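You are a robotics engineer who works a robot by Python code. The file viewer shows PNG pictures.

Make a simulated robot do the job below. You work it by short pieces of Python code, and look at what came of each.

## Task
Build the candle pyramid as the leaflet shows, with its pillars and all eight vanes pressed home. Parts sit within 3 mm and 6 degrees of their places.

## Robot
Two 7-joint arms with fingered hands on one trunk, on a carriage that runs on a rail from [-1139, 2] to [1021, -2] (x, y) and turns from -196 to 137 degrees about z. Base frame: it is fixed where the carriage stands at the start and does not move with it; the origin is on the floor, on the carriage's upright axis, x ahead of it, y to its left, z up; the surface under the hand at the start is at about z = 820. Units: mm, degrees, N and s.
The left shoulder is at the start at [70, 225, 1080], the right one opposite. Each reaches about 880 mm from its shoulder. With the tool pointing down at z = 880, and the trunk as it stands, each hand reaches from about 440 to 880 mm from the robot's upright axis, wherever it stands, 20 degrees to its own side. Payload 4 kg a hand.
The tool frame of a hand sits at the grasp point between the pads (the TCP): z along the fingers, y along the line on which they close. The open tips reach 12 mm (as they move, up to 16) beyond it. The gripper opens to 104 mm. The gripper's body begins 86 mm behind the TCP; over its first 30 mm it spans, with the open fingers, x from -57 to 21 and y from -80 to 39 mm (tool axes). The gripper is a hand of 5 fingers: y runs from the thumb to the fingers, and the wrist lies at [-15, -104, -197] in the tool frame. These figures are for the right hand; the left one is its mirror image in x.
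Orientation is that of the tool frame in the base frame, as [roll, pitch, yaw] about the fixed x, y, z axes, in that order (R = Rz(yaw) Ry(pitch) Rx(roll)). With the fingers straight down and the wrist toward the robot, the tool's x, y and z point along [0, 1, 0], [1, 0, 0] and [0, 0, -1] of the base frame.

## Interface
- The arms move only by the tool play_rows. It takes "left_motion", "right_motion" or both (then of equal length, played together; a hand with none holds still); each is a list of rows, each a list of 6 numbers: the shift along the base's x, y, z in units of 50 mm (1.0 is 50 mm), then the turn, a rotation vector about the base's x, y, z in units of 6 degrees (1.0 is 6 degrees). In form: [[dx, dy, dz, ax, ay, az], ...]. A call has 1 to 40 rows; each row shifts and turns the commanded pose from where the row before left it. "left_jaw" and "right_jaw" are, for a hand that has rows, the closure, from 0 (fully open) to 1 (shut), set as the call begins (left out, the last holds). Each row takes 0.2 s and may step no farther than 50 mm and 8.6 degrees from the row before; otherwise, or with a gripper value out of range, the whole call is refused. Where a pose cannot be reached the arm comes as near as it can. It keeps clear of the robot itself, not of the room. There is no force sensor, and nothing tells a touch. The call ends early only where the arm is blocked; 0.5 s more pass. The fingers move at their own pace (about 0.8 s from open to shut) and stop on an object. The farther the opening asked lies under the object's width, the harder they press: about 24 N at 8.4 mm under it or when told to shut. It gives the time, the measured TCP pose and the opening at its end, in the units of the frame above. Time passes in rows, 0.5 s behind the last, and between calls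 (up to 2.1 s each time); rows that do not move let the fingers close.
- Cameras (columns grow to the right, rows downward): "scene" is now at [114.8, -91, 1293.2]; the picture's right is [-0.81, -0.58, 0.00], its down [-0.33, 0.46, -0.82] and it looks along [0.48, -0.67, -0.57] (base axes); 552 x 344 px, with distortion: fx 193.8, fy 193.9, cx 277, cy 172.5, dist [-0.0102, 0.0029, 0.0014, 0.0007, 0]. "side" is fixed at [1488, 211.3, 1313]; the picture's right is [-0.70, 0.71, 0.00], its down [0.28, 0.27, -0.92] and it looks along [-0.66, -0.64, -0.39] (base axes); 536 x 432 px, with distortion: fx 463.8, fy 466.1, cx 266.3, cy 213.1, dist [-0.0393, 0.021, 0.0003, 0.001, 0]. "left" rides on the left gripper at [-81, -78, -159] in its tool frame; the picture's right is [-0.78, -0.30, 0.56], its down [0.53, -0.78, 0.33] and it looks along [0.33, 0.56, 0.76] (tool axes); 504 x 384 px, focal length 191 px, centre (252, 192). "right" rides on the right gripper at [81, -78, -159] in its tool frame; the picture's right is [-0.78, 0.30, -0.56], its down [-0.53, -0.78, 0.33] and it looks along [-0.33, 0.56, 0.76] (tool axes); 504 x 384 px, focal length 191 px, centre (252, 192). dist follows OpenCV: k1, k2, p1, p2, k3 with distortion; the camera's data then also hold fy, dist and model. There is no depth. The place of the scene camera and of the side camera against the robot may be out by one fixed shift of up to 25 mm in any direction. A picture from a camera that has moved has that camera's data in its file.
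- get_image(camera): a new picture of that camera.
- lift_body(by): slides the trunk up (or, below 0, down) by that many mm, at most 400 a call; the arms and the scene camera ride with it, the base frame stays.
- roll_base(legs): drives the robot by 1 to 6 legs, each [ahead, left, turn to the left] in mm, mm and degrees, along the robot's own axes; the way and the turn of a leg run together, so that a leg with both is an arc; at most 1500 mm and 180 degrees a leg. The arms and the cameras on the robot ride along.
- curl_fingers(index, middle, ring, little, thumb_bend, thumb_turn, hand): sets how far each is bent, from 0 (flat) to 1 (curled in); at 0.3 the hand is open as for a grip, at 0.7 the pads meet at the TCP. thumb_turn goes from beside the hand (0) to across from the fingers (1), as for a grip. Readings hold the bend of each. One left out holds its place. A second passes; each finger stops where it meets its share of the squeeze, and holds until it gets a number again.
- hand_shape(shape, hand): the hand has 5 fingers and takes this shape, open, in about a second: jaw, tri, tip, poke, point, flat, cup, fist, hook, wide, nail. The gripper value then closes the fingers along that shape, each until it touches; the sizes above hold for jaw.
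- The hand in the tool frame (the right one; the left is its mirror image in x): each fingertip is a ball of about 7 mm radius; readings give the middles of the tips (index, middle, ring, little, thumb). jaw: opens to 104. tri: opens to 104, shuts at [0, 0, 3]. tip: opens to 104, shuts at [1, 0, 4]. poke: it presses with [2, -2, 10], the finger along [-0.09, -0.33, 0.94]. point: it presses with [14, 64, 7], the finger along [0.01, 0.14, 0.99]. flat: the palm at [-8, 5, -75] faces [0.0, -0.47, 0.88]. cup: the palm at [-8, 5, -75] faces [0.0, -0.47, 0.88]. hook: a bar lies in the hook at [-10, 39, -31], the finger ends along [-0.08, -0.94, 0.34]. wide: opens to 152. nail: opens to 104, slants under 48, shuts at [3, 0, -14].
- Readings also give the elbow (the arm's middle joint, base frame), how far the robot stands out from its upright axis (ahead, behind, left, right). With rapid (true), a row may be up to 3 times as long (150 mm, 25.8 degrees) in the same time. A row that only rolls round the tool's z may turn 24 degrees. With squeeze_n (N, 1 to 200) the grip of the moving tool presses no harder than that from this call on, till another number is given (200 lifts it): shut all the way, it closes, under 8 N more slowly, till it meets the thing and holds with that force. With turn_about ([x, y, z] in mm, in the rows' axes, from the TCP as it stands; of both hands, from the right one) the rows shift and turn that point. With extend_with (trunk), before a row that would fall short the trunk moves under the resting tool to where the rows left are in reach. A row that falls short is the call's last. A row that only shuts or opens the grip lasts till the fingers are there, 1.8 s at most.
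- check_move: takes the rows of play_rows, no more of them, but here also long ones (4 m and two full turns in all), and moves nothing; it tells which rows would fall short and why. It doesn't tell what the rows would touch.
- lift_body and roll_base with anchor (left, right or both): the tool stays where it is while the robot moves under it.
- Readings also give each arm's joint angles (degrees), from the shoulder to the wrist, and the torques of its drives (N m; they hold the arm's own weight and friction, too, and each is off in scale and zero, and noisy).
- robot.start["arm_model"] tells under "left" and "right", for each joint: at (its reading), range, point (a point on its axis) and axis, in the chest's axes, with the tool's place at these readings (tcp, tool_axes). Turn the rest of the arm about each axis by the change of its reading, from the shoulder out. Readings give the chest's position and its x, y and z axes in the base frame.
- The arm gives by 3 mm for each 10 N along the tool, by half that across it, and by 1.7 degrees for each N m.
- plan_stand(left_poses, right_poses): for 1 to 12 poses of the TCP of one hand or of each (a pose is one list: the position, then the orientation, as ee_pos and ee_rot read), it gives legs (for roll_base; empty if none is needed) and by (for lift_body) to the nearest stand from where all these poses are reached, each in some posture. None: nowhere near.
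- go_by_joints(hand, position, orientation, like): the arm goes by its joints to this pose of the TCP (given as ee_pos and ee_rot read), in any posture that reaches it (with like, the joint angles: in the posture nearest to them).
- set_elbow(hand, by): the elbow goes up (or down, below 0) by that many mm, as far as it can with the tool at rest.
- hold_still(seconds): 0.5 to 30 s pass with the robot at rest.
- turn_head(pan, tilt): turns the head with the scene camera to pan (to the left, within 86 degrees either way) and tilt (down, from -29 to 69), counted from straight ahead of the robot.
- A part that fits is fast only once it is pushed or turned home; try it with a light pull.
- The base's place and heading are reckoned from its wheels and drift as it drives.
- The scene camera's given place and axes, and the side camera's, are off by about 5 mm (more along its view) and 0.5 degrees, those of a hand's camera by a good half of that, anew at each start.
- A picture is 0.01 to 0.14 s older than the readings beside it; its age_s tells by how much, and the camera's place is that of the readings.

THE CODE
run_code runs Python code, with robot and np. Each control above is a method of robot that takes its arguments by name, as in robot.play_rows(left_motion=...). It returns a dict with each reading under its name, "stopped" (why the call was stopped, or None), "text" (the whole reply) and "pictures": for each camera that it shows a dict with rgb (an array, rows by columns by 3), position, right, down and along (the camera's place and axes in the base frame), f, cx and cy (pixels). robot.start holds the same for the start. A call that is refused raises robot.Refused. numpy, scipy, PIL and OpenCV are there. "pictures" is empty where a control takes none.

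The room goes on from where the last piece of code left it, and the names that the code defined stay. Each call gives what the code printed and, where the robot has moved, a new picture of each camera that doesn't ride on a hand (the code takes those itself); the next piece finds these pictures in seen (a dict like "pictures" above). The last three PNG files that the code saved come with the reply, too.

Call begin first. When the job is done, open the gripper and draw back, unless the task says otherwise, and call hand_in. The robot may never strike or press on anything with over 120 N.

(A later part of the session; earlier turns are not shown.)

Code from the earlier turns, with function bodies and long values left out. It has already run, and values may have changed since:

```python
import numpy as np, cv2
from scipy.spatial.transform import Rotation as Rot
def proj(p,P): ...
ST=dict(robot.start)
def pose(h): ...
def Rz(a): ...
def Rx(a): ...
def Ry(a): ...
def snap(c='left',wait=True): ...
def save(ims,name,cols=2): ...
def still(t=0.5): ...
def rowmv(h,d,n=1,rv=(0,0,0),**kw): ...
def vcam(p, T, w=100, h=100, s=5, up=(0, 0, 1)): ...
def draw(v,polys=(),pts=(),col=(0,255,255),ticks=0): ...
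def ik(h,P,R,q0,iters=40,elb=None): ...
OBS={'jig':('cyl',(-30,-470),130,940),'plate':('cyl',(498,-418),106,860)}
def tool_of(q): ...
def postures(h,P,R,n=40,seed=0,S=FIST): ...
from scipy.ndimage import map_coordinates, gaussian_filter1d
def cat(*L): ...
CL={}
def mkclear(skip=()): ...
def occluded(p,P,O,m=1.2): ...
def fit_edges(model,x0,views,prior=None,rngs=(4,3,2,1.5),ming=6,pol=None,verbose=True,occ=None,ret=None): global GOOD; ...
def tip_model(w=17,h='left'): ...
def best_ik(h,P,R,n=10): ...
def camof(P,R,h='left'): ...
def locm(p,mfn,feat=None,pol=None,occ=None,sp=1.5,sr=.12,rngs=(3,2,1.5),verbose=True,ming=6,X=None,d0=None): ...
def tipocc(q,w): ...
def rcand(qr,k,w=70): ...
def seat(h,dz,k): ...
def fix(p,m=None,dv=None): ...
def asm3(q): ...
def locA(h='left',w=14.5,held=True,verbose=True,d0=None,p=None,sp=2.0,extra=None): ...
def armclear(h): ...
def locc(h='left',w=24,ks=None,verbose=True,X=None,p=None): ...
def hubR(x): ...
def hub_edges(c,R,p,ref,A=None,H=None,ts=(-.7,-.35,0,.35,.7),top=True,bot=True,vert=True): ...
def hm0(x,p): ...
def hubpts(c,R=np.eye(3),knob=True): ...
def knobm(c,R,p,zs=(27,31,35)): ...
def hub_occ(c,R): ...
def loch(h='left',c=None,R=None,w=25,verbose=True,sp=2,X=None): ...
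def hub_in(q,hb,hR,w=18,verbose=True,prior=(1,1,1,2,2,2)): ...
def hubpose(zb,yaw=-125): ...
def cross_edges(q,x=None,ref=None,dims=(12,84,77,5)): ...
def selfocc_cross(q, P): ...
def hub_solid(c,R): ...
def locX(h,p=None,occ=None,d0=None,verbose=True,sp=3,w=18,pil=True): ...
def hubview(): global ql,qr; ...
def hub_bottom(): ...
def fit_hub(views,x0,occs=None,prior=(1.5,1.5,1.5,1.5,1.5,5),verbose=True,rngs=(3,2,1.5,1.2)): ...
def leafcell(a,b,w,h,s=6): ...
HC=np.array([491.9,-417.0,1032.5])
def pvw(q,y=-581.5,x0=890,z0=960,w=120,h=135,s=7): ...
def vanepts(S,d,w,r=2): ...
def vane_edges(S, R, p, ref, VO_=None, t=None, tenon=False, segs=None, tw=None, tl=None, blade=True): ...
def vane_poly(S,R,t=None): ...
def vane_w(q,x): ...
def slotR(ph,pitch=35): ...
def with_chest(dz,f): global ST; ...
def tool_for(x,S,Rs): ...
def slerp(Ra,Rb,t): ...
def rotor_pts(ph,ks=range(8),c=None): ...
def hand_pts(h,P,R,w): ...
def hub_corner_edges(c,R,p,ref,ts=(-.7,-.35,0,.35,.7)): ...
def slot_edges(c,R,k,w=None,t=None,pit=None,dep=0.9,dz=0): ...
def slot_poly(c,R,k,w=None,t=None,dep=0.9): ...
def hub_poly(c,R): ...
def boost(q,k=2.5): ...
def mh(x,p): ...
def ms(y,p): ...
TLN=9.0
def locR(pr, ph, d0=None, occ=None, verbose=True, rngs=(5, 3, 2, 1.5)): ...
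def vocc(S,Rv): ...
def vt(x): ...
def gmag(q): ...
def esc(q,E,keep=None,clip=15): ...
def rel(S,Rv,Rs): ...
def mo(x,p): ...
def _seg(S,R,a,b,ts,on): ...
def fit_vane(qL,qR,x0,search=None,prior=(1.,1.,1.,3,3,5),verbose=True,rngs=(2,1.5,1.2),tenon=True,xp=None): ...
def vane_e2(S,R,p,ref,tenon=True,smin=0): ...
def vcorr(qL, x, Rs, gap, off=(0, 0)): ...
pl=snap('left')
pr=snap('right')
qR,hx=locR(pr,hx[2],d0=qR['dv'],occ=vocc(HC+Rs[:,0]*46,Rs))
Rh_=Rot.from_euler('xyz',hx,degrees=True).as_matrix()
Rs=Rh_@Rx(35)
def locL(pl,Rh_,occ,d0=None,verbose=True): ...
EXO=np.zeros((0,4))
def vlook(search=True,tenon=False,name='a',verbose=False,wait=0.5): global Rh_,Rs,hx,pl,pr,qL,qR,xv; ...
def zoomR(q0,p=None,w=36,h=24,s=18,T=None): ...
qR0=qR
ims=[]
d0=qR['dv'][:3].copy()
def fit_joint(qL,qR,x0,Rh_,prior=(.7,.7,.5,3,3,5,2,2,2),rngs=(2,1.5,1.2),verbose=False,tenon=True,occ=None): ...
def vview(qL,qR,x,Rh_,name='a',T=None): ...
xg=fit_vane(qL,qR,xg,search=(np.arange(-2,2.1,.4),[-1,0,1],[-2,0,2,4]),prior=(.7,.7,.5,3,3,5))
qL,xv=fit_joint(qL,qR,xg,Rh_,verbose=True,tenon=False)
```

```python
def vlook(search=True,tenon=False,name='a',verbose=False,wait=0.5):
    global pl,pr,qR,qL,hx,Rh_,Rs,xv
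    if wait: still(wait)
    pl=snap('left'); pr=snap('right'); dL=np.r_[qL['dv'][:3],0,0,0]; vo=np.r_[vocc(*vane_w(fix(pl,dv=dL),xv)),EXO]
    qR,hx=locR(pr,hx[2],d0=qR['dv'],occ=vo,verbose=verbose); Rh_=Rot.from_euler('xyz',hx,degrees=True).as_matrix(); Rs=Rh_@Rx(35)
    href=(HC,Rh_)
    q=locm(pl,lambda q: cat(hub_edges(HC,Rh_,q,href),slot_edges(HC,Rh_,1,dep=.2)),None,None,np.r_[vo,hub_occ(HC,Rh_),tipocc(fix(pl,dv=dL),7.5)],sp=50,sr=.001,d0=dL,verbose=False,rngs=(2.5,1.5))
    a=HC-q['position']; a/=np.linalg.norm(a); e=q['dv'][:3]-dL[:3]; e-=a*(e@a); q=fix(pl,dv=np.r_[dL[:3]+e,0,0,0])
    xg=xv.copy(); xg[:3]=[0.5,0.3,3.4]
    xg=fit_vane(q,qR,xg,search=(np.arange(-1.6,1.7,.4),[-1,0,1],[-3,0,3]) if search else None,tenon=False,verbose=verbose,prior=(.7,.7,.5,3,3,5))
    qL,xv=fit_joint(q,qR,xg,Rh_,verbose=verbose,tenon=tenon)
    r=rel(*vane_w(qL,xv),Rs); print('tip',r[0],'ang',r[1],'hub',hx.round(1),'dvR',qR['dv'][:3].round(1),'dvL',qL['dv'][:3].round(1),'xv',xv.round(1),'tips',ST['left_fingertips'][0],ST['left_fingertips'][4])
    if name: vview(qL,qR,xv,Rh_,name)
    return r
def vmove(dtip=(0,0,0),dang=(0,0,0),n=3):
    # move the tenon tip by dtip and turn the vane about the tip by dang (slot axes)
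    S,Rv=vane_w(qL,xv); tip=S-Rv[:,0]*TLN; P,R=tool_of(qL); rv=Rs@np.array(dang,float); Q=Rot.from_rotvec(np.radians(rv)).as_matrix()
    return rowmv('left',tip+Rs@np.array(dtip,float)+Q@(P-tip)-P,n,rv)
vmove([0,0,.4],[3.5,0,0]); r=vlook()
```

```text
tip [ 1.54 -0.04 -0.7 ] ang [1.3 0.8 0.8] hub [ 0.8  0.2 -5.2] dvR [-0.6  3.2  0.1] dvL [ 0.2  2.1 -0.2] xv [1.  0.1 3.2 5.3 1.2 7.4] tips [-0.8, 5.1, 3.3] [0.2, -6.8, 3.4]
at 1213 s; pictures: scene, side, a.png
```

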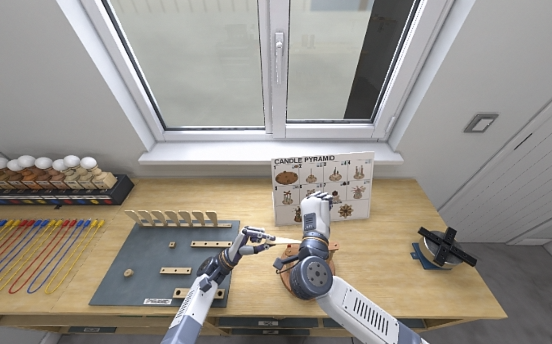

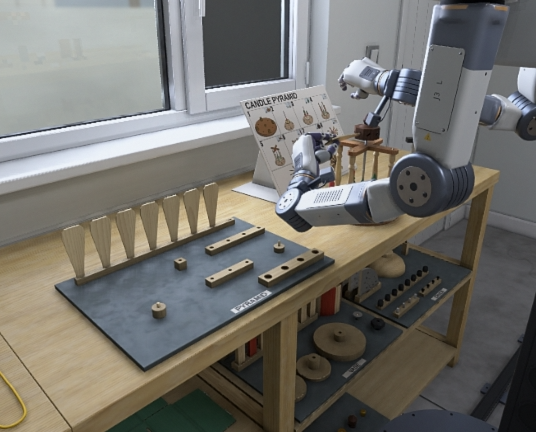

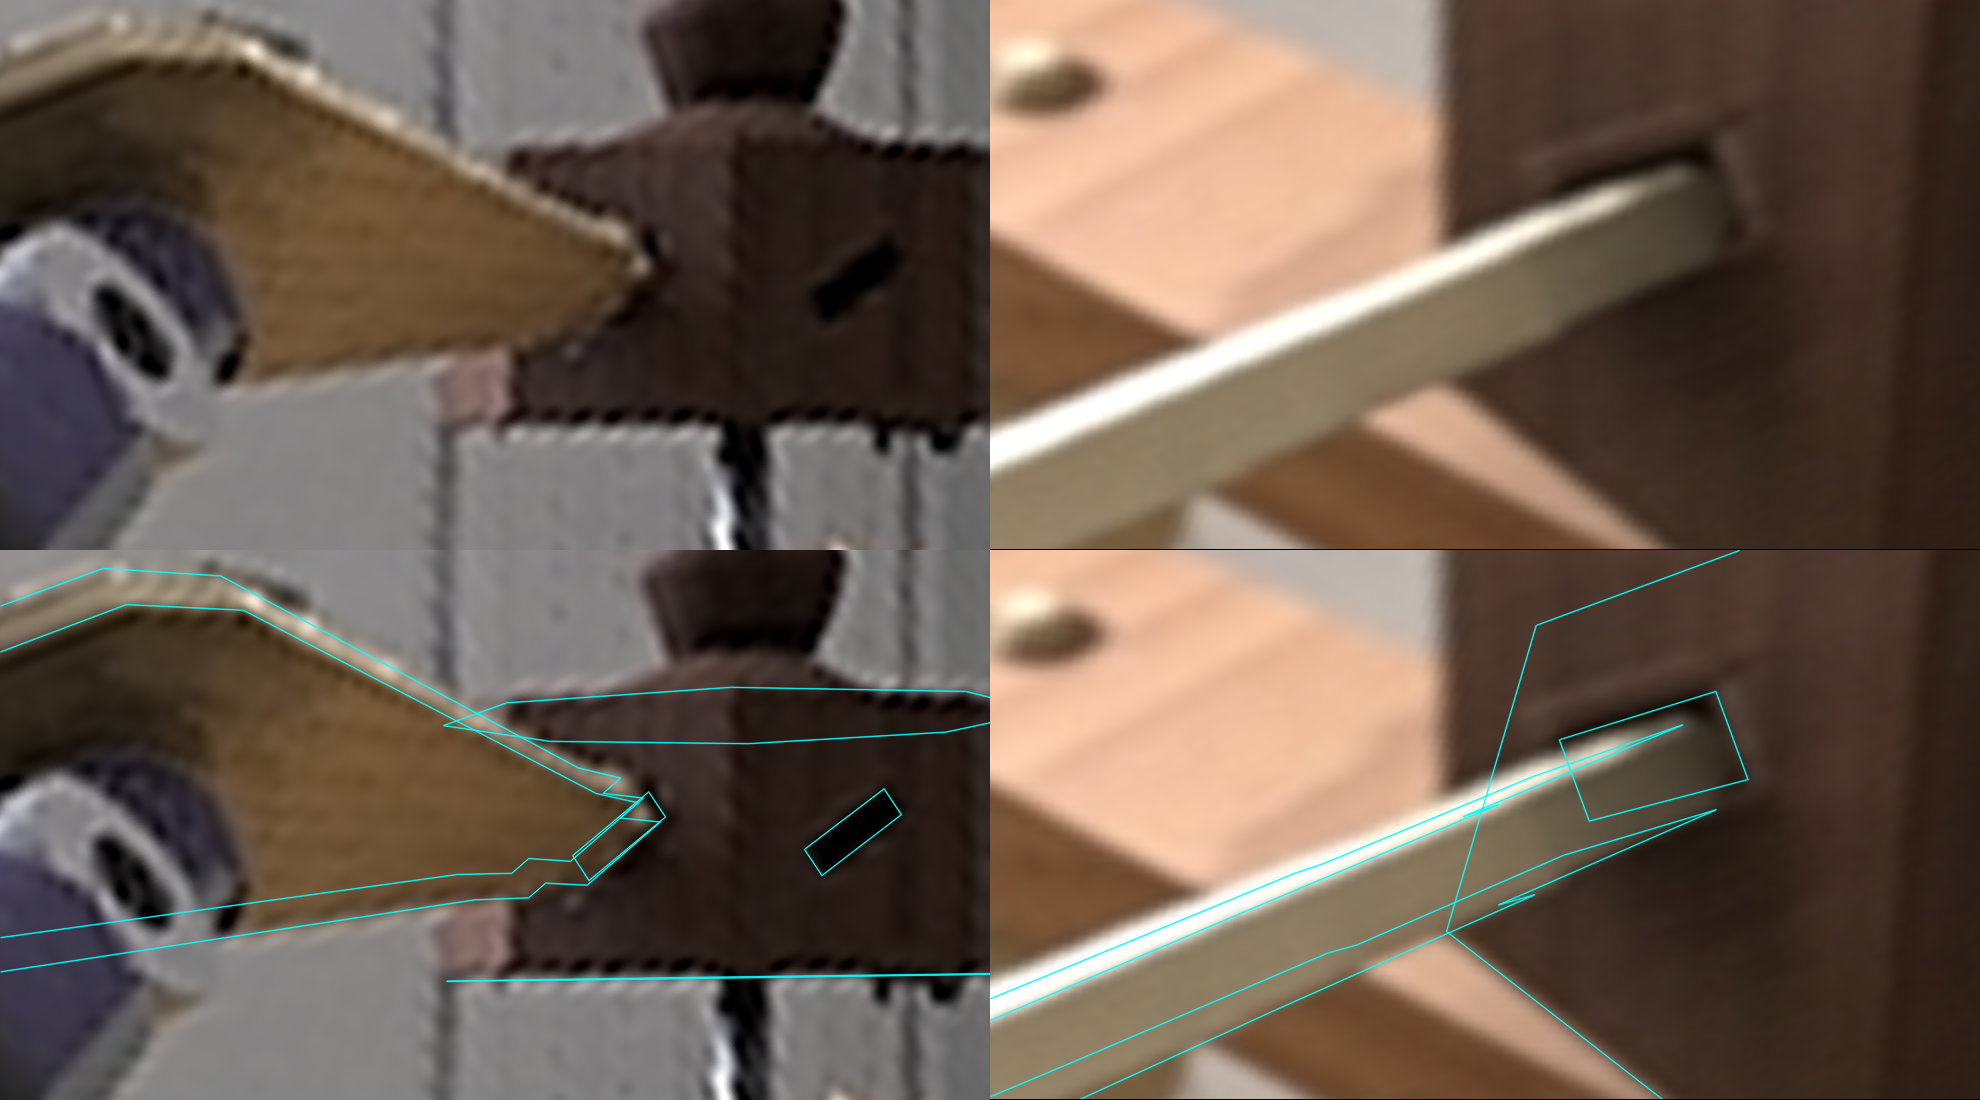

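```python
ims=[]
for dt in([0,0,.7],[-1.5,0,0],[-1.5,0,0],[-1.5,0,0]):
    vmove(dt); r=vlook(name=None); ims.append(zoomR(qR0,pr,s=22,w=30,h=20))
    mvd=(d0-qR['dv'][:3])@Rz(hx[2]); print('  hub moved',mvd.round(2),pose('left')[0])
    if mvd[0]<-1.4: break
save(ims,'a',cols=2)
```

```text
tip [1.04 0.51 0.05] ang [1.3 1.  0.8] hub [ 0.9  0.1 -5.4] dvR [-0.4  3.2  0.1] dvL [ 1.4  1.5 -2.5] xv [1.2 0.1 3.4 5.2 1.2 7.3] tips [-0.8, 5.1, 3.3] [0.2, -6.8, 3.4]
  hub moved [-0.64 -0.49 -0.06] [ 614.8 -426.9 1031.4]
tip [-0.83  0.62 -0.06] ang [1.4 0.5 0.7] hub [ 0.7  0.3 -5.3] dvR [-1.1  3.5  0.1] dvL [ 2.1  1.6 -1.3] xv [1.1 0.1 3.3 5.4 1.2 7.3] tips [-0.8, 5.1, 3.3] [0.2, -6.8, 3.4]
  hub moved [ 0.02 -0.66 -0.04] [ 615.5 -426.7 1032.3]
tip [-0.82  0.79 -0.03] ang [1.5 1.  1. ] hub [ 1.  -0.1 -5.9] dvR [0.4 3.4 0.1] dvL [ 2.4  3.1 -1.4] xv [0.5 0.3 3.4 5.5 1.2 7. ] tips [-2.3, 4.8, 3.7] [0.2, -6.8, 3.4]
  hub moved [-1.38 -0.77 -0.06] [ 612.8 -427.7 1032.8]
tip [-1.84  0.72 -0.05] ang [1.8 1.2 1.2] hub [ 0.8 -0.2 -6. ] dvR [0.7 3.  0.1] dvL [ 2.8  2.  -1.3] xv [0.6 0.4 3.5 5.5 1.3 6.9] tips [-2.3, 4.8, 3.7] [0.2, -6.8, 3.4]
  hub moved [-1.75 -0.41 -0.06] [ 611.3 -428.1 1032.5]
at 1218 s; pictures: scene, side, a.png
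```

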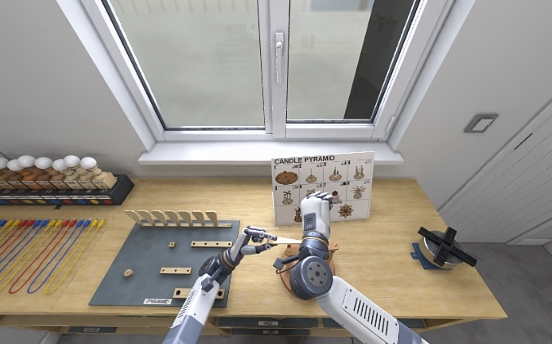

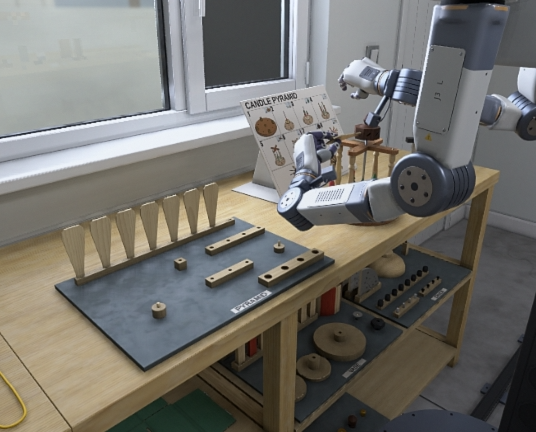

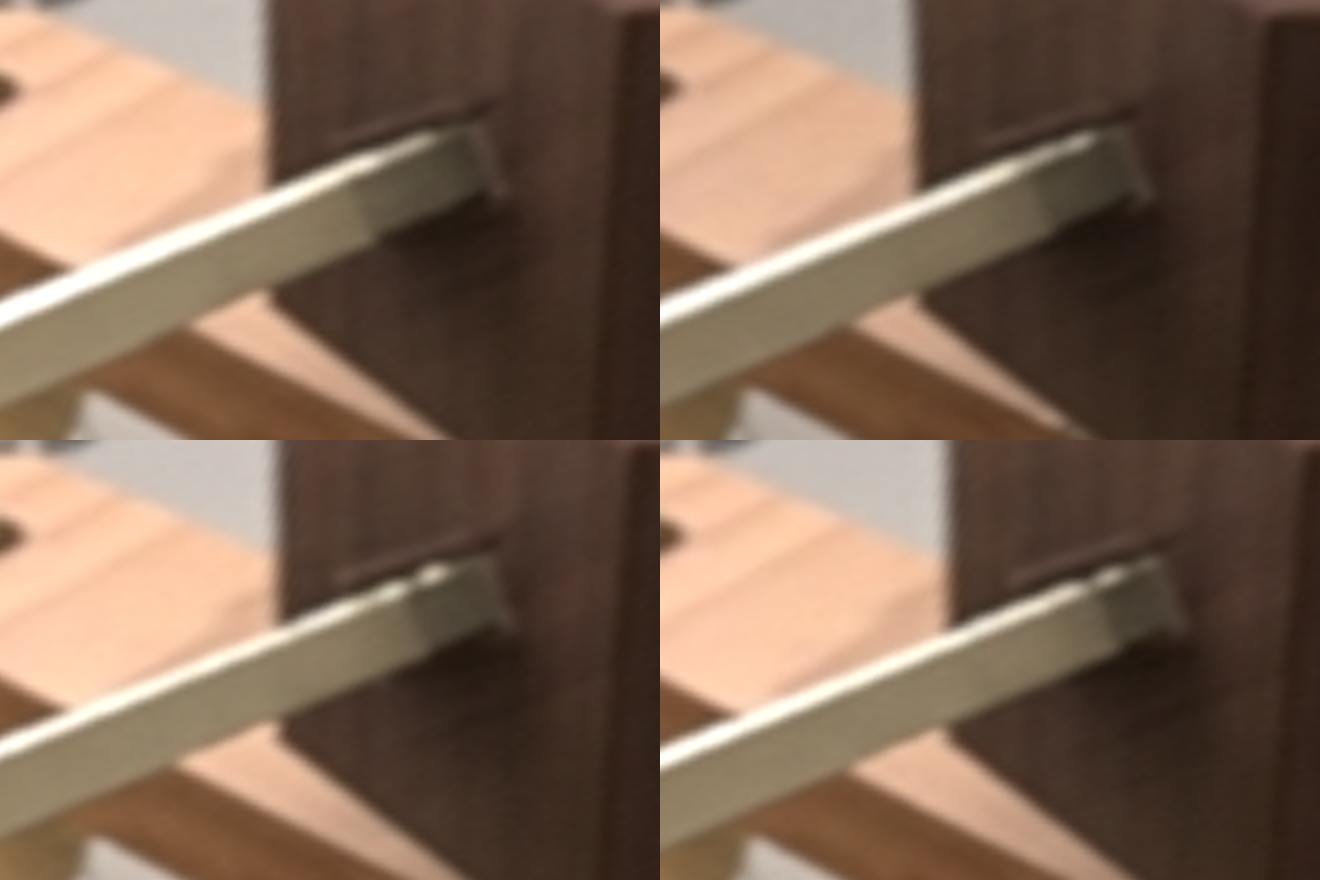

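```python
def sgap(q,Rs,n0=0.0,w0=0.0,lo=-2,hi=16,pr_=False):
    s=np.arange(lo,hi,0.1); img=q['rgb'].astype(np.float32).sum(2)/3; pf=0
    for dn in(-.6,-.2,.2):
        X=HC+np.c_[30+s,np.full(len(s),7.3+w0),np.full(len(s),n0+dn)]@Rs.T; uv=proj(q,X); pf=pf+map_coordinates(img,[uv[:,1],uv[:,0]],order=3)/3
    g=gaussian_filter1d(pf,2.5,order=1)*10
    pk=[i for i in range(3,len(s)-3) if g[i]>g[i-1] and g[i]>=g[i+1] and g[i]>6]
    if pr_: print([(round(s[i],1),round(float(g[i]))) for i in pk])
    return s[pk[-1]] if pk else np.nan
print(sgap(qR,Rs,pr_=True))
ims=[]
for i in range(4):
    vmove([-1.5,0,0]); r=vlook(name=None); ims.append(zoomR(qR0,pr,s=22,w=30,h=20))
    mvd=(d0-qR['dv'][:3])@Rz(hx[2]); print('  hub moved',mvd.round(2),pose('left')[0],'gap',sgap(qR,Rs,pr_=True))
    if mvd[0]<-2.7: break
save(ims,'a',cols=2)
```

```text
[(np.float64(0.6), 22), (np.float64(4.6), 25), (np.float64(6.7), 9), (np.float64(12.1), 6)]
12.100000000000012
tip [-2.47  0.96 -0.02] ang [2.3 1.3 1. ] hub [ 0.8 -0.2 -5.8] dvR [0.6 3.2 0.1] dvL [ 2.6  3.  -2.2] xv [0.7 0.4 3.5 5.4 1.2 6.3] tips [-2.3, 4.8, 3.7] [0.2, -6.8, 3.4]
[(np.float64(0.7), 22), (np.float64(3.5), 23), (np.float64(5.4), 8), (np.float64(5.8), 8), (np.float64(7.0), 7)]
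  hub moved [-1.68 -0.54 -0.07] [ 610.5 -427.8 1032.9] gap 7.000000000000007
tip [-4.39  0.86 -0.1 ] ang [2.1 1.3 1.2] hub [ 0.7 -0.2 -6. ] dvR [0.7 2.3 0.1] dvL [ 2.9  1.4 -1.3] xv [0.7 0.4 3.6 5.4 1.3 6.7] tips [-2.3, 4.8, 3.7] [0.2, -6.8, 3.4]
[(np.float64(0.9), 24), (np.float64(3.4), 8), (np.float64(4.4), 9), (np.float64(5.9), 7), (np.float64(9.0), 7)]
  hub moved [-1.82  0.37 -0.  ] [ 607.8 -427.2 1032.1] gap 9.00000000000001
tip [-6.24  0.73 -0.12] ang [1.7 1.2 1.1] hub [ 0.7 -0.2 -6. ] dvR [0.6 2.9 0.1] dvL [ 1.1  1.6 -1.2] xv [0.7 0.5 3.9 5.5 1.3 7. ] tips [-2.3, 4.8, 3.7] [0.2, -6.8, 3.4]
[(np.float64(0.1), 30), (np.float64(2.3), 9), (np.float64(3.6), 6), (np.float64(4.7), 7), (np.float64(5.3), 7), (np.float64(7.5), 10)]
  hub moved [-1.71 -0.28 -0.02] [ 606.3 -427.2 1031.8] gap 7.500000000000009
tip [-7.2   0.72 -0.09] ang [2.  1.4 1.4] hub [ 0.6 -0.2 -6. ] dvR [1.  2.4 0.1] dvL [ 1.3  0.6 -1. ] xv [0.5 0.4 3.6 5.3 1.5 6.9] tips [-2.3, 4.8, 3.7] [0.2, -6.8, 3.4]
[(np.float64(-0.4), 17), (np.float64(1.6), 10), (np.float64(3.9), 7), (np.float64(7.2), 8)]
  hub moved [-2.13  0.23 -0.03] [ 606.7 -427.1 1031.4] gap 7.200000000000008
at 1223 s; pictures: scene, side, a.png
```

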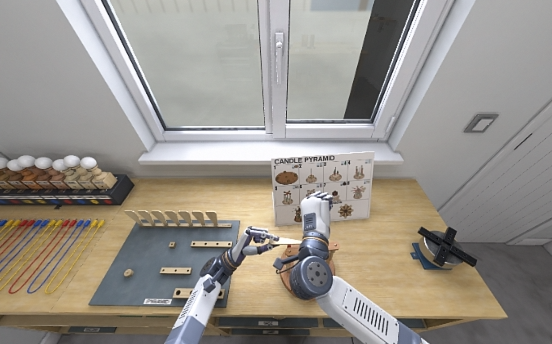

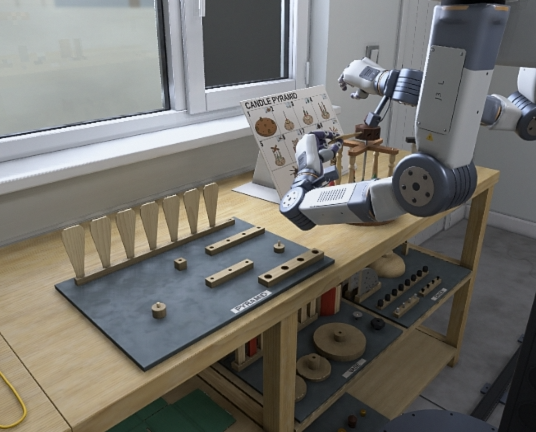

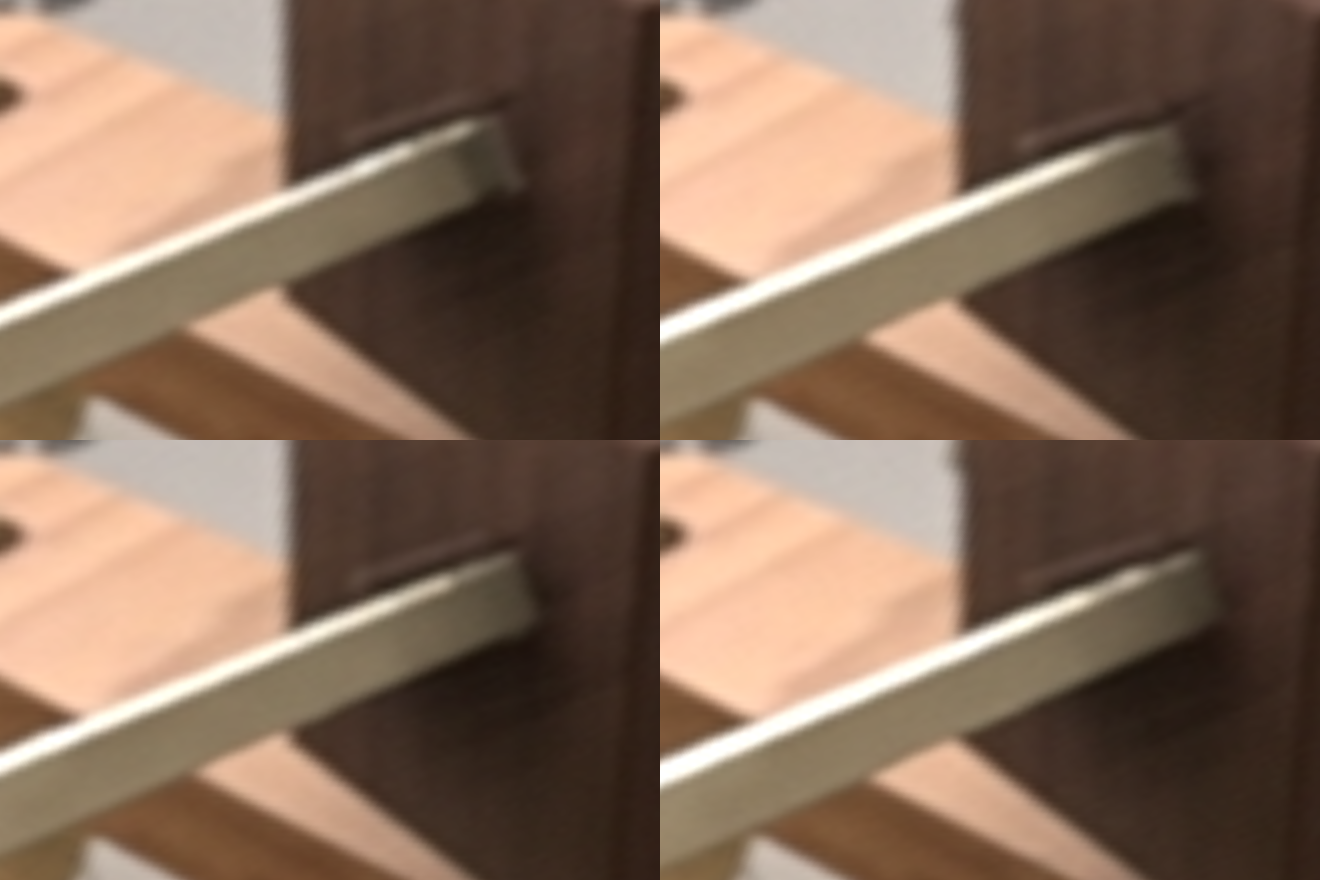

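```python
def sgap(q,Rs,n0=0.0,w0=0.0,lo=-2.5,hi=16,thr=13):
    s=np.arange(lo,hi,0.1); img=q['rgb'].astype(np.float32).sum(2)/3; pf=0
    for dn in(-.6,-.2,.2):
        X=HC+np.c_[30+s,np.full(len(s),7.3+w0),np.full(len(s),n0+dn)]@Rs.T; uv=proj(q,X); pf=pf+map_coordinates(img,[uv[:,1],uv[:,0]],order=3)/3
    g=gaussian_filter1d(pf,2.5,order=1)*10
    return [(round(float(s[i]),1),round(float(g[i]))) for i in range(3,len(s)-3) if g[i]>g[i-1] and g[i]>=g[i+1] and g[i]>thr]
def rlook(wait=.5):
    global pr,qR,hx,Rh_,Rs
    if wait: still(wait)
    pr=snap('right'); vo=np.r_[vocc(HC+Rs[:,0]*33,Rs),EXO]
    qR,hx=locR(pr,hx[2],d0=qR['dv'],occ=vo,verbose=False); Rh_=Rot.from_euler('xyz',hx,degrees=True).as_matrix(); Rs=Rh_@Rx(35)
    mvd=(d0-qR['dv'][:3])@Rz(hx[2]); print('hub moved',mvd.round(2),hx.round(1),'L',pose('left')[0],'gap',sgap(qR,Rs)); return mvd
ims=[]
for st in(-1.5,2,2,1.5,1.5,1.5):
    rowmv('left',Rs[:,0]*st,3); m=rlook(); ims.append(zoomR(qR0,pr,s=22,w=30,h=20))
    if m[0]>1.5: break
save(ims,'a',cols=3)
```

```text
hub moved [-3.1   0.55 -0.1 ] [ 0.7 -0.5 -6.2] L [ 605.3 -426.7 1032.7] gap [(-0.4, 17)]
hub moved [-1.97  0.76 -0.  ] [ 0.5 -0.2 -6.1] L [ 605.9 -425.1 1031.8] gap [(-0.5, 15)]
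hub moved [-0.67 -0.   -0.03] [ 0.7  0.2 -6.1] L [ 608.1 -426.3 1032.1] gap [(0.4, 33)]
hub moved [-0.73 -0.05  0.02] [ 1.1 -1.2 -6.1] L [ 608.4 -427.  1032.9] gap [(0.9, 22)]
hub moved [-0.79  0.   -0.01] [ 1.  -0.6 -6.1] L [ 610.9 -427.4 1032.7] gap [(0.7, 24), (3.8, 21)]
hub moved [-0.79  0.11 -0.  ] [ 0.9 -0.6 -6.2] L [ 610.6 -427.2 1032.7] gap [(0.7, 22), (4.8, 23)]
at 1231 s; pictures: scene, side, a.png
```

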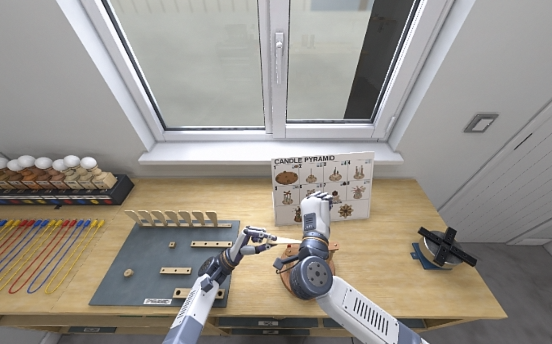

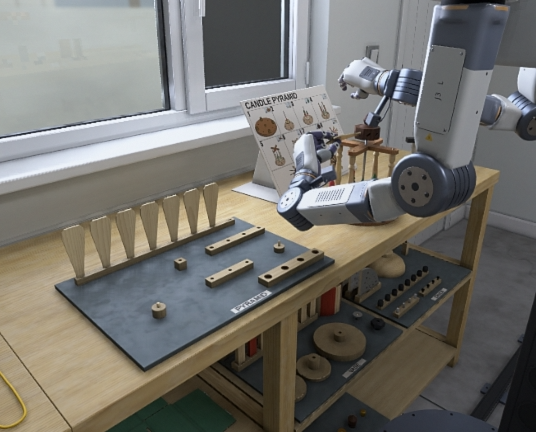

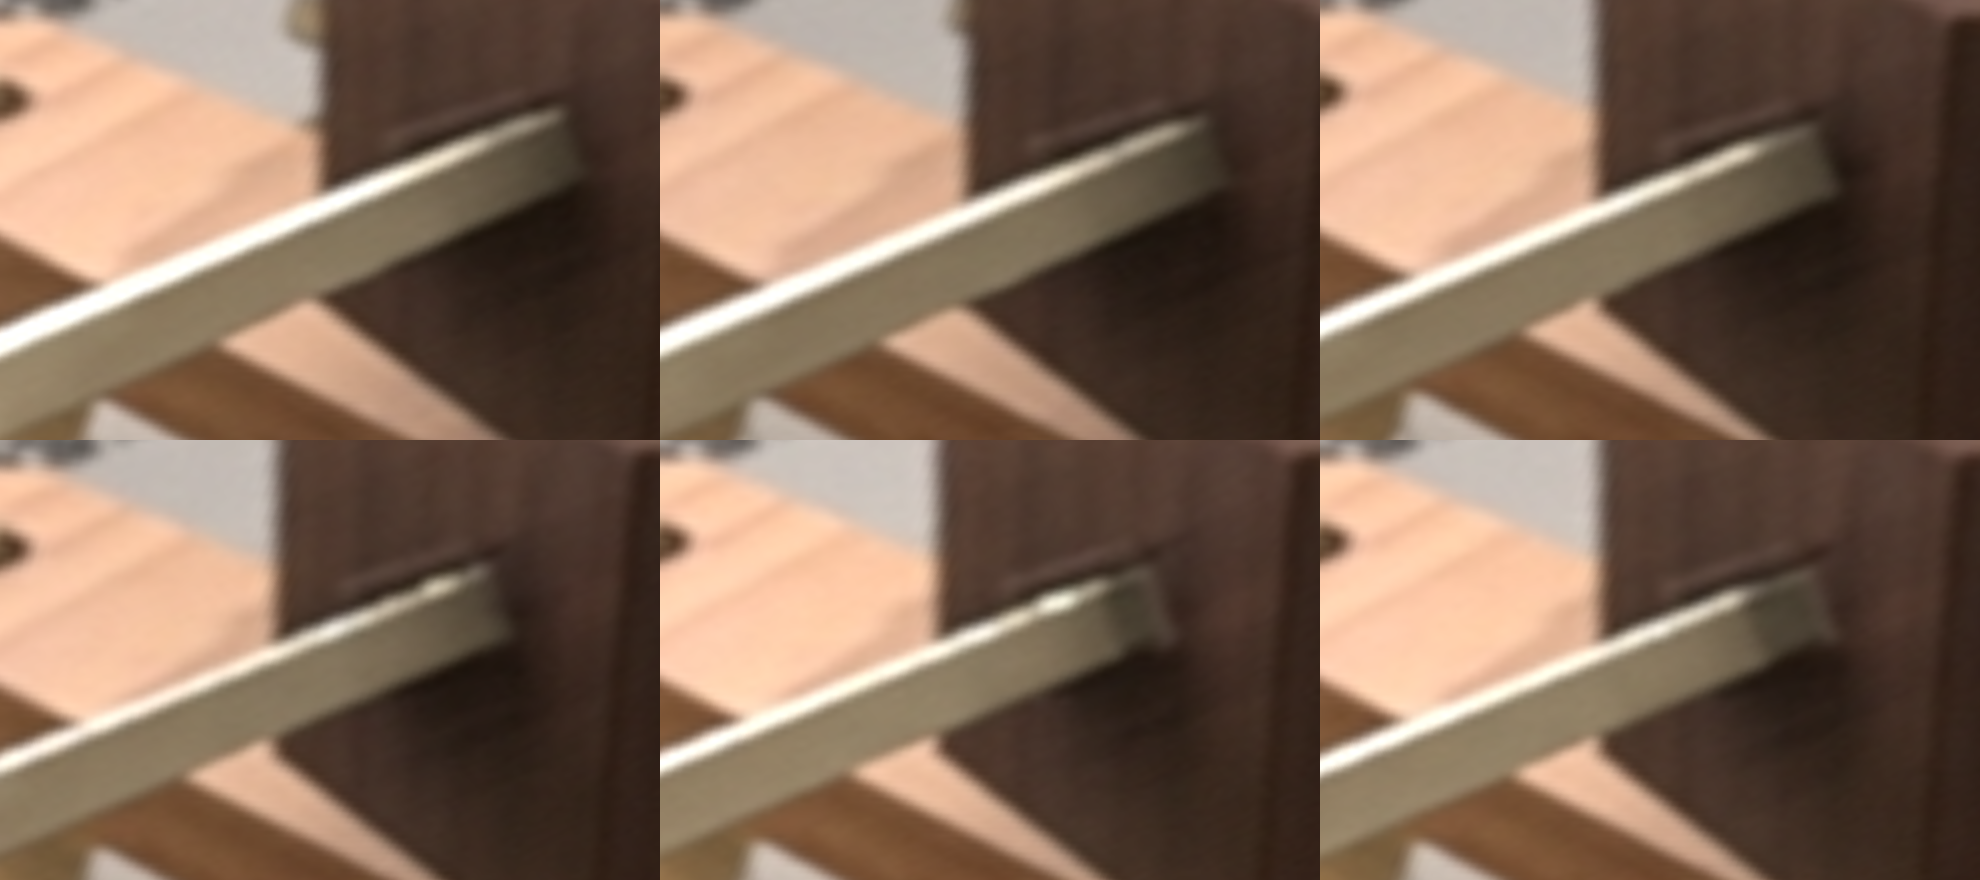

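```python
rowmv('left',-Rs[:,0]*6.0,6); m=rlook()
d=Rz(hx[2])@[1,0,0]
CL['rotor']=rotor_pts(hx[2],ks=(0,1,2,3))
f=mkclear(('hub',))
for roll in(0,30,60,90,120,150,180,-30,-60,-90):
    # z along +d, thumb direction given by roll
    R=Rz(hx[2])@Rx(roll)@np.array([[0,0,1.],[1,0,0],[0,1,0]]); P=HC-d*(30+11)
    print('roll',roll,'y',R[:,1].round(2),'cam',camof(P,R,'right').round(),f(tip_model(7.5,'right'),P,R)); postures('right',P,R,n=12)
```

```text
hub moved [-2.53 -0.16  0.08] [ 2.8 -0.3 -6.1] L [ 605.2 -427.6 1032.8] gap [(0.9, 30)]
roll 0 y [0. 0. 1.] cam [ 302. -315.  956.] (3.0, 'cross', [4.0, -27.0, -38.0])
mg 18 [ 22.  37. -62.  58.   7.  97.  41.] elbow [ 181. -187. 1150.] (-45.0, 'rotor', 4)
mg 13 [   7.   18.  -10.   58.  147. -102. -114.] elbow [ 268. -129. 1088.] (-45.0, 'rotor', 4)
mg 10 [  46.   38. -113.   58. -140. -105. -157.] elbow [ 178. -268. 1207.] (-45.0, 'rotor', 4)
roll 30 y [-0.05 -0.5   0.87] cam [ 305. -288. 1007.] (10.9, 'cross', [-39.0, -1.0, -49.0])
mg 36 [ 16.  43. -64.  71.  20.  79.  59.] elbow [ 151. -153. 1161.] (-45.0, 'rotor', 4)
mg 26 [  39.   45. -104.   71. -135.  -89. -136.] elbow [ 144. -227. 1207.] (-45.0, 'rotor', 4)
mg 20 [ -4.  15.  -1.  71. 144. -84. -86.] elbow [ 283.  -67. 1079.] (-45.0, 'rotor', 4)
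mg 16 [  52.   40. -131.   71. -118.  -98. -143.] elbow [ 166. -280. 1233.] (-45.0, 'rotor', 4)
mg 11 [   2.   -7.   33.   71.  111. -104.  -71.] elbow [ 403. -100. 1070.] (-45.0, 'rotor', 4)
roll 60 y [-0.09 -0.86  0.5 ] cam [ 304. -290. 1064.] (0.3, 'cross', [-39.0, -1.0, -49.0])
mg 55 [ 15.  52. -70.  85.  36.  60.  71.] elbow [ 115. -137. 1193.] (-45.0, 'rotor', 4)
mg 29 [  24.   53.  -84.   86. -135.  -64. -115.] elbow [ 110. -165. 1209.] (-45.0, 'rotor', 4)
mg 18 [ -9.  -5.  25.  86. 110. -81. -44.] elbow [ 392.  -34. 1070.] (-45.0, 'rotor', 4)
roll 90 y [-0.11 -0.99  0.  ] cam [ 301. -320. 1113.] (-2.9, 'cross', [-27.0, 25.0, -40.0])
mg 45 [ 17.  60. -74.  99.  50.  40.  83.] elbow [  85. -132. 1232.] (-45.0, 'rotor', 4)
mg 28 [  11.   59.  -67.   99. -136.  -37.  -93.] elbow [  88. -118. 1223.] (-45.0, 'rotor', 4)
mg 18 [  57.   56. -129.   99.   77.   60.   70.] elbow [ 100. -239. 1287.] (-45.0, 'rotor', 4)
mg 9 [-11. -14.  33.  99.  86. -81.  -7.] elbow [ 440.  -25. 1078.] (-45.0, 'rotor', 4)
roll 120 y [-0.09 -0.86 -0.5 ] cam [ 296. -370. 1141.] (-9.9, 'cross', [-27.0, 25.0, -40.0])
mg 35 [ 25.  67. -80. 109.  59.  19. 103.] elbow [  66. -141. 1271.] (-44.8, 'rotor', 4)
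mg 35 [-21.  30.  -4. 109.  96. -39.  37.] elbow [ 203.   16. 1125.] (-44.8, 'rotor', 4)
mg 28 [ -21.   34.   -8.  109.  -80.   34. -144.] elbow [ 181.    8. 1136.] (-44.8, 'rotor', 4)
mg 27 [-12.  53. -30. 109. 137. -15.  11.] elbow [ 104.  -48. 1198.] (-44.8, 'rotor', 4)
mg 24 [  11.   65.  -62.  109. -140.  -14.  -62.] elbow [  71. -113. 1251.] (-44.8, 'rotor', 4)
mg 12 [ -14.   50.  -26.  109.  -54.   17. -160.] elbow [ 114.  -36. 1187.] (-44.8, 'rotor', 4)
roll 150 y [-0.05 -0.5  -0.87] cam [ 290. -427. 1139.] (-4.7, 'cross', [-9.0, 29.0, -42.0])
mg 32 [ -3.  58. -33. 112.  97. -28.  81.] elbow [  87.  -79. 1219.] (-45.0, 'rotor', 4)
mg 32 [  29.   69.  -75.  112.  -49.   10. -122.] elbow [  61. -146. 1287.] (-45.0, 'rotor', 4)
mg 32 [-14.  42. -12. 112. -95.  47. -98.] elbow [ 147.  -30. 1154.] (-45.0, 'rotor', 4)
mg 20 [  71.   65. -127.  112.   59.   13.  140.] elbow [  69. -217. 1347.] (-45.0, 'rotor', 4)
mg 9 [  56.   69. -108.  112. -155.   -8.  -10.] elbow [  62. -187. 1323.] (-45.0, 'rotor', 4)
mg 4 [  83.  -19.  143.  112.  -50. -103.  -32.] elbow [ 469. -393. 1351.] (-45.0, 'rotor', 4)
roll 180 y [-0. -0. -1.] cam [ 284. -476. 1109.] (-3.4, 'cross', [6.0, 28.0, -36.0])
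mg 37 [ 28.  65. -65. 107. 115. -37. 100.] elbow [  69. -155. 1273.] (-42.5, 'rotor', 4)
mg 37 [  6.  56. -34. 107. -80.  52. -73.] elbow [  95. -110. 1212.] (-42.5, 'rotor', 4)
mg 37 [ 48.  67. -90. 107. -52.  30. -88.] elbow [  65. -185. 1308.] (-42.5, 'rotor', 4)
mg 3 [ 90. -16. 144. 107. -72. -92.  -4.] elbow [ 452. -402. 1390.] (-42.5, 'rotor', 4)
roll -30 y [0.05 0.5  0.87] cam [ 296. -364.  926.] (-4.1, 'cross', [4.0, -29.0, -44.0])
mg 6 [  48.   36. -108.   52.   22.  109.    2.] elbow [ 188. -281. 1211.] (-45.0, 'rotor', 4)
mg 2 [  17.   23.  -24.   52.  146. -113. -145.] elbow [ 243. -179. 1111.] (-45.0, 'rotor', 4)
roll -60 y [0.09 0.86 0.5 ] cam [ 290. -421.  924.] (2.2, 'P1', [3.0, -25.0, -31.0])
mg 10 [  54.   38. -109.   56.    6.  105.  -24.] elbow [ 176. -294. 1239.] (-44.8, 'rotor', 4)
roll -90 y [0.11 0.99 0.  ] cam [ 285. -472.  952.] (7.0, 'rotor', [0.0, 8.0, 4.0])
mg 25 [  59.   45. -107.   68.   -9.   90.  -44.] elbow [ 146. -288. 1272.] (-45.0, 'rotor', 4)
mg 15 [ 39.  44. -70.  68. 149. -96. 151.] elbow [ 147. -238. 1212.] (-45.0, 'rotor', 4)
mg 12 [  26.   38.  -44.   68.  134. -103.  160.] elbow [ 171. -207. 1168.] (-45.0, 'rotor', 4)
mg 7 [ 22.  34. -33.  68. -54. 108. -16.] elbow [ 191. -195. 1146.] (-45.0, 'rotor', 4)
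at 1233 s; pictures: scene, side
```

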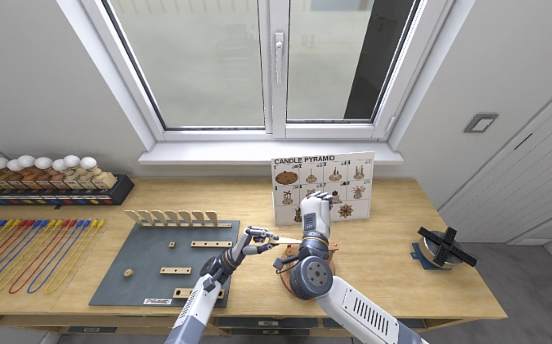

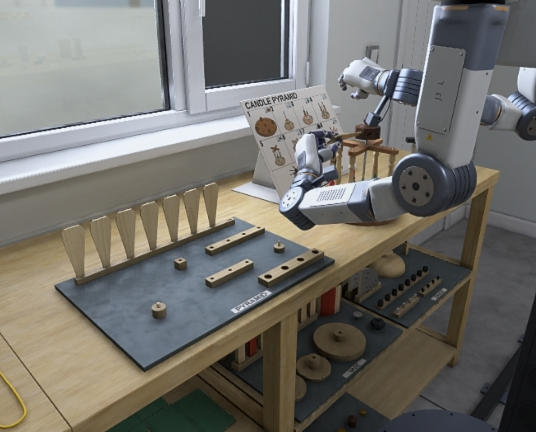

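```python
r=vlook(); m=rlook(0)
OBS.pop('rotor',None); OBS['rotor']=('cyl',(HC[0],HC[1]),138,1050)
def Rknob(az,tilt=0):
    # right hand pointing down, thumb toward azimuth az; tilt about the pinch line
    y=-(Rz(az)@[1,0,0]); z=np.array([0,0,-1.]); R=np.c_[np.cross(y,z),y,z]; return R@Ry(tilt)
Pkn=HC+[0,0,28]
CL['rotor']=rotor_pts(hx[2]); f=mkclear(('hub',))
for az in(-6,-51):
  for tilt in(0,-20,20):
    R=Rknob(az,tilt); print(az,tilt,camof(Pkn,R,'right').round(),f(tip_model(17,'right'),Pkn,R)); 
    q,pts=ik('right',Pkn,R,ST['right_joint angles']); print('   near',None if q is None else q.round()); print('   best',best_ik('right',Pkn,R,12))
```

```text
tip [-7.56  0.88 -0.06] ang [2.5 0.7 0.6] hub [ 2.5 -0.5 -6.2] dvR [1.6 2.8 0.1] dvL [ 1.1  0.1 -0.4] xv [0.6 1.3 3.3 6.4 1.1 4.5] tips [-1.8, 6.5, 4.1] [-1.1, -6.9, 3.0]
hub moved [-2.52 -0.21  0.09] [ 2.4 -0.5 -6. ] L [ 605.2 -427.5 1032.8] gap [(0.8, 30)]
-6 0 [ 560. -506. 1220.] (15.2, 'rotor', [0.0, -18.0, 2.0])
   near None
   best (13, array([ 105.,    3., -134.,  104.,  -78.,   82.,    6.]), array([ 367., -404., 1481.]))
-6 -20 [ 554. -555. 1182.] (15.2, 'rotor', [0.0, -18.0, 2.0])
   near None
   best (20, array([  97.,    8., -127.,   91.,  -70.,   94.,  -16.]), array([ 339., -409., 1438.]))
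-6 20 [ 566. -447. 1238.] (15.5, 'rotor', [0.0, 17.0, 4.0])
   near None
   best (17, array([  99.,    3., -130.,  113.,  -97.,   92.,   32.]), array([ 367., -410., 1447.]))
-51 0 [ 477. -527. 1220.] (15.2, 'rotor', [0.0, -18.0, 2.0])
   near None
   best (21, array([  90.,   16., -116.,   92.,  -69.,   94.,   33.]), array([ 295., -403., 1401.]))
-51 -20 [ 439. -559. 1182.] (15.2, 'rotor', [0.0, -18.0, 2.0])
   near None
   best (24, array([  91.,   21., -119.,   87.,  -57.,   91.,   12.]), array([ 268., -396., 1402.]))
-51 20 [ 523. -490. 1238.] (15.5, 'rotor', [0.0, 17.0, 4.0])
   near None
   best (19, array([  93.,    6., -123.,   94.,  107.,  -96., -129.]), array([ 354., -412., 1415.]))
at 1234 s; pictures: scene, side, a.png
```

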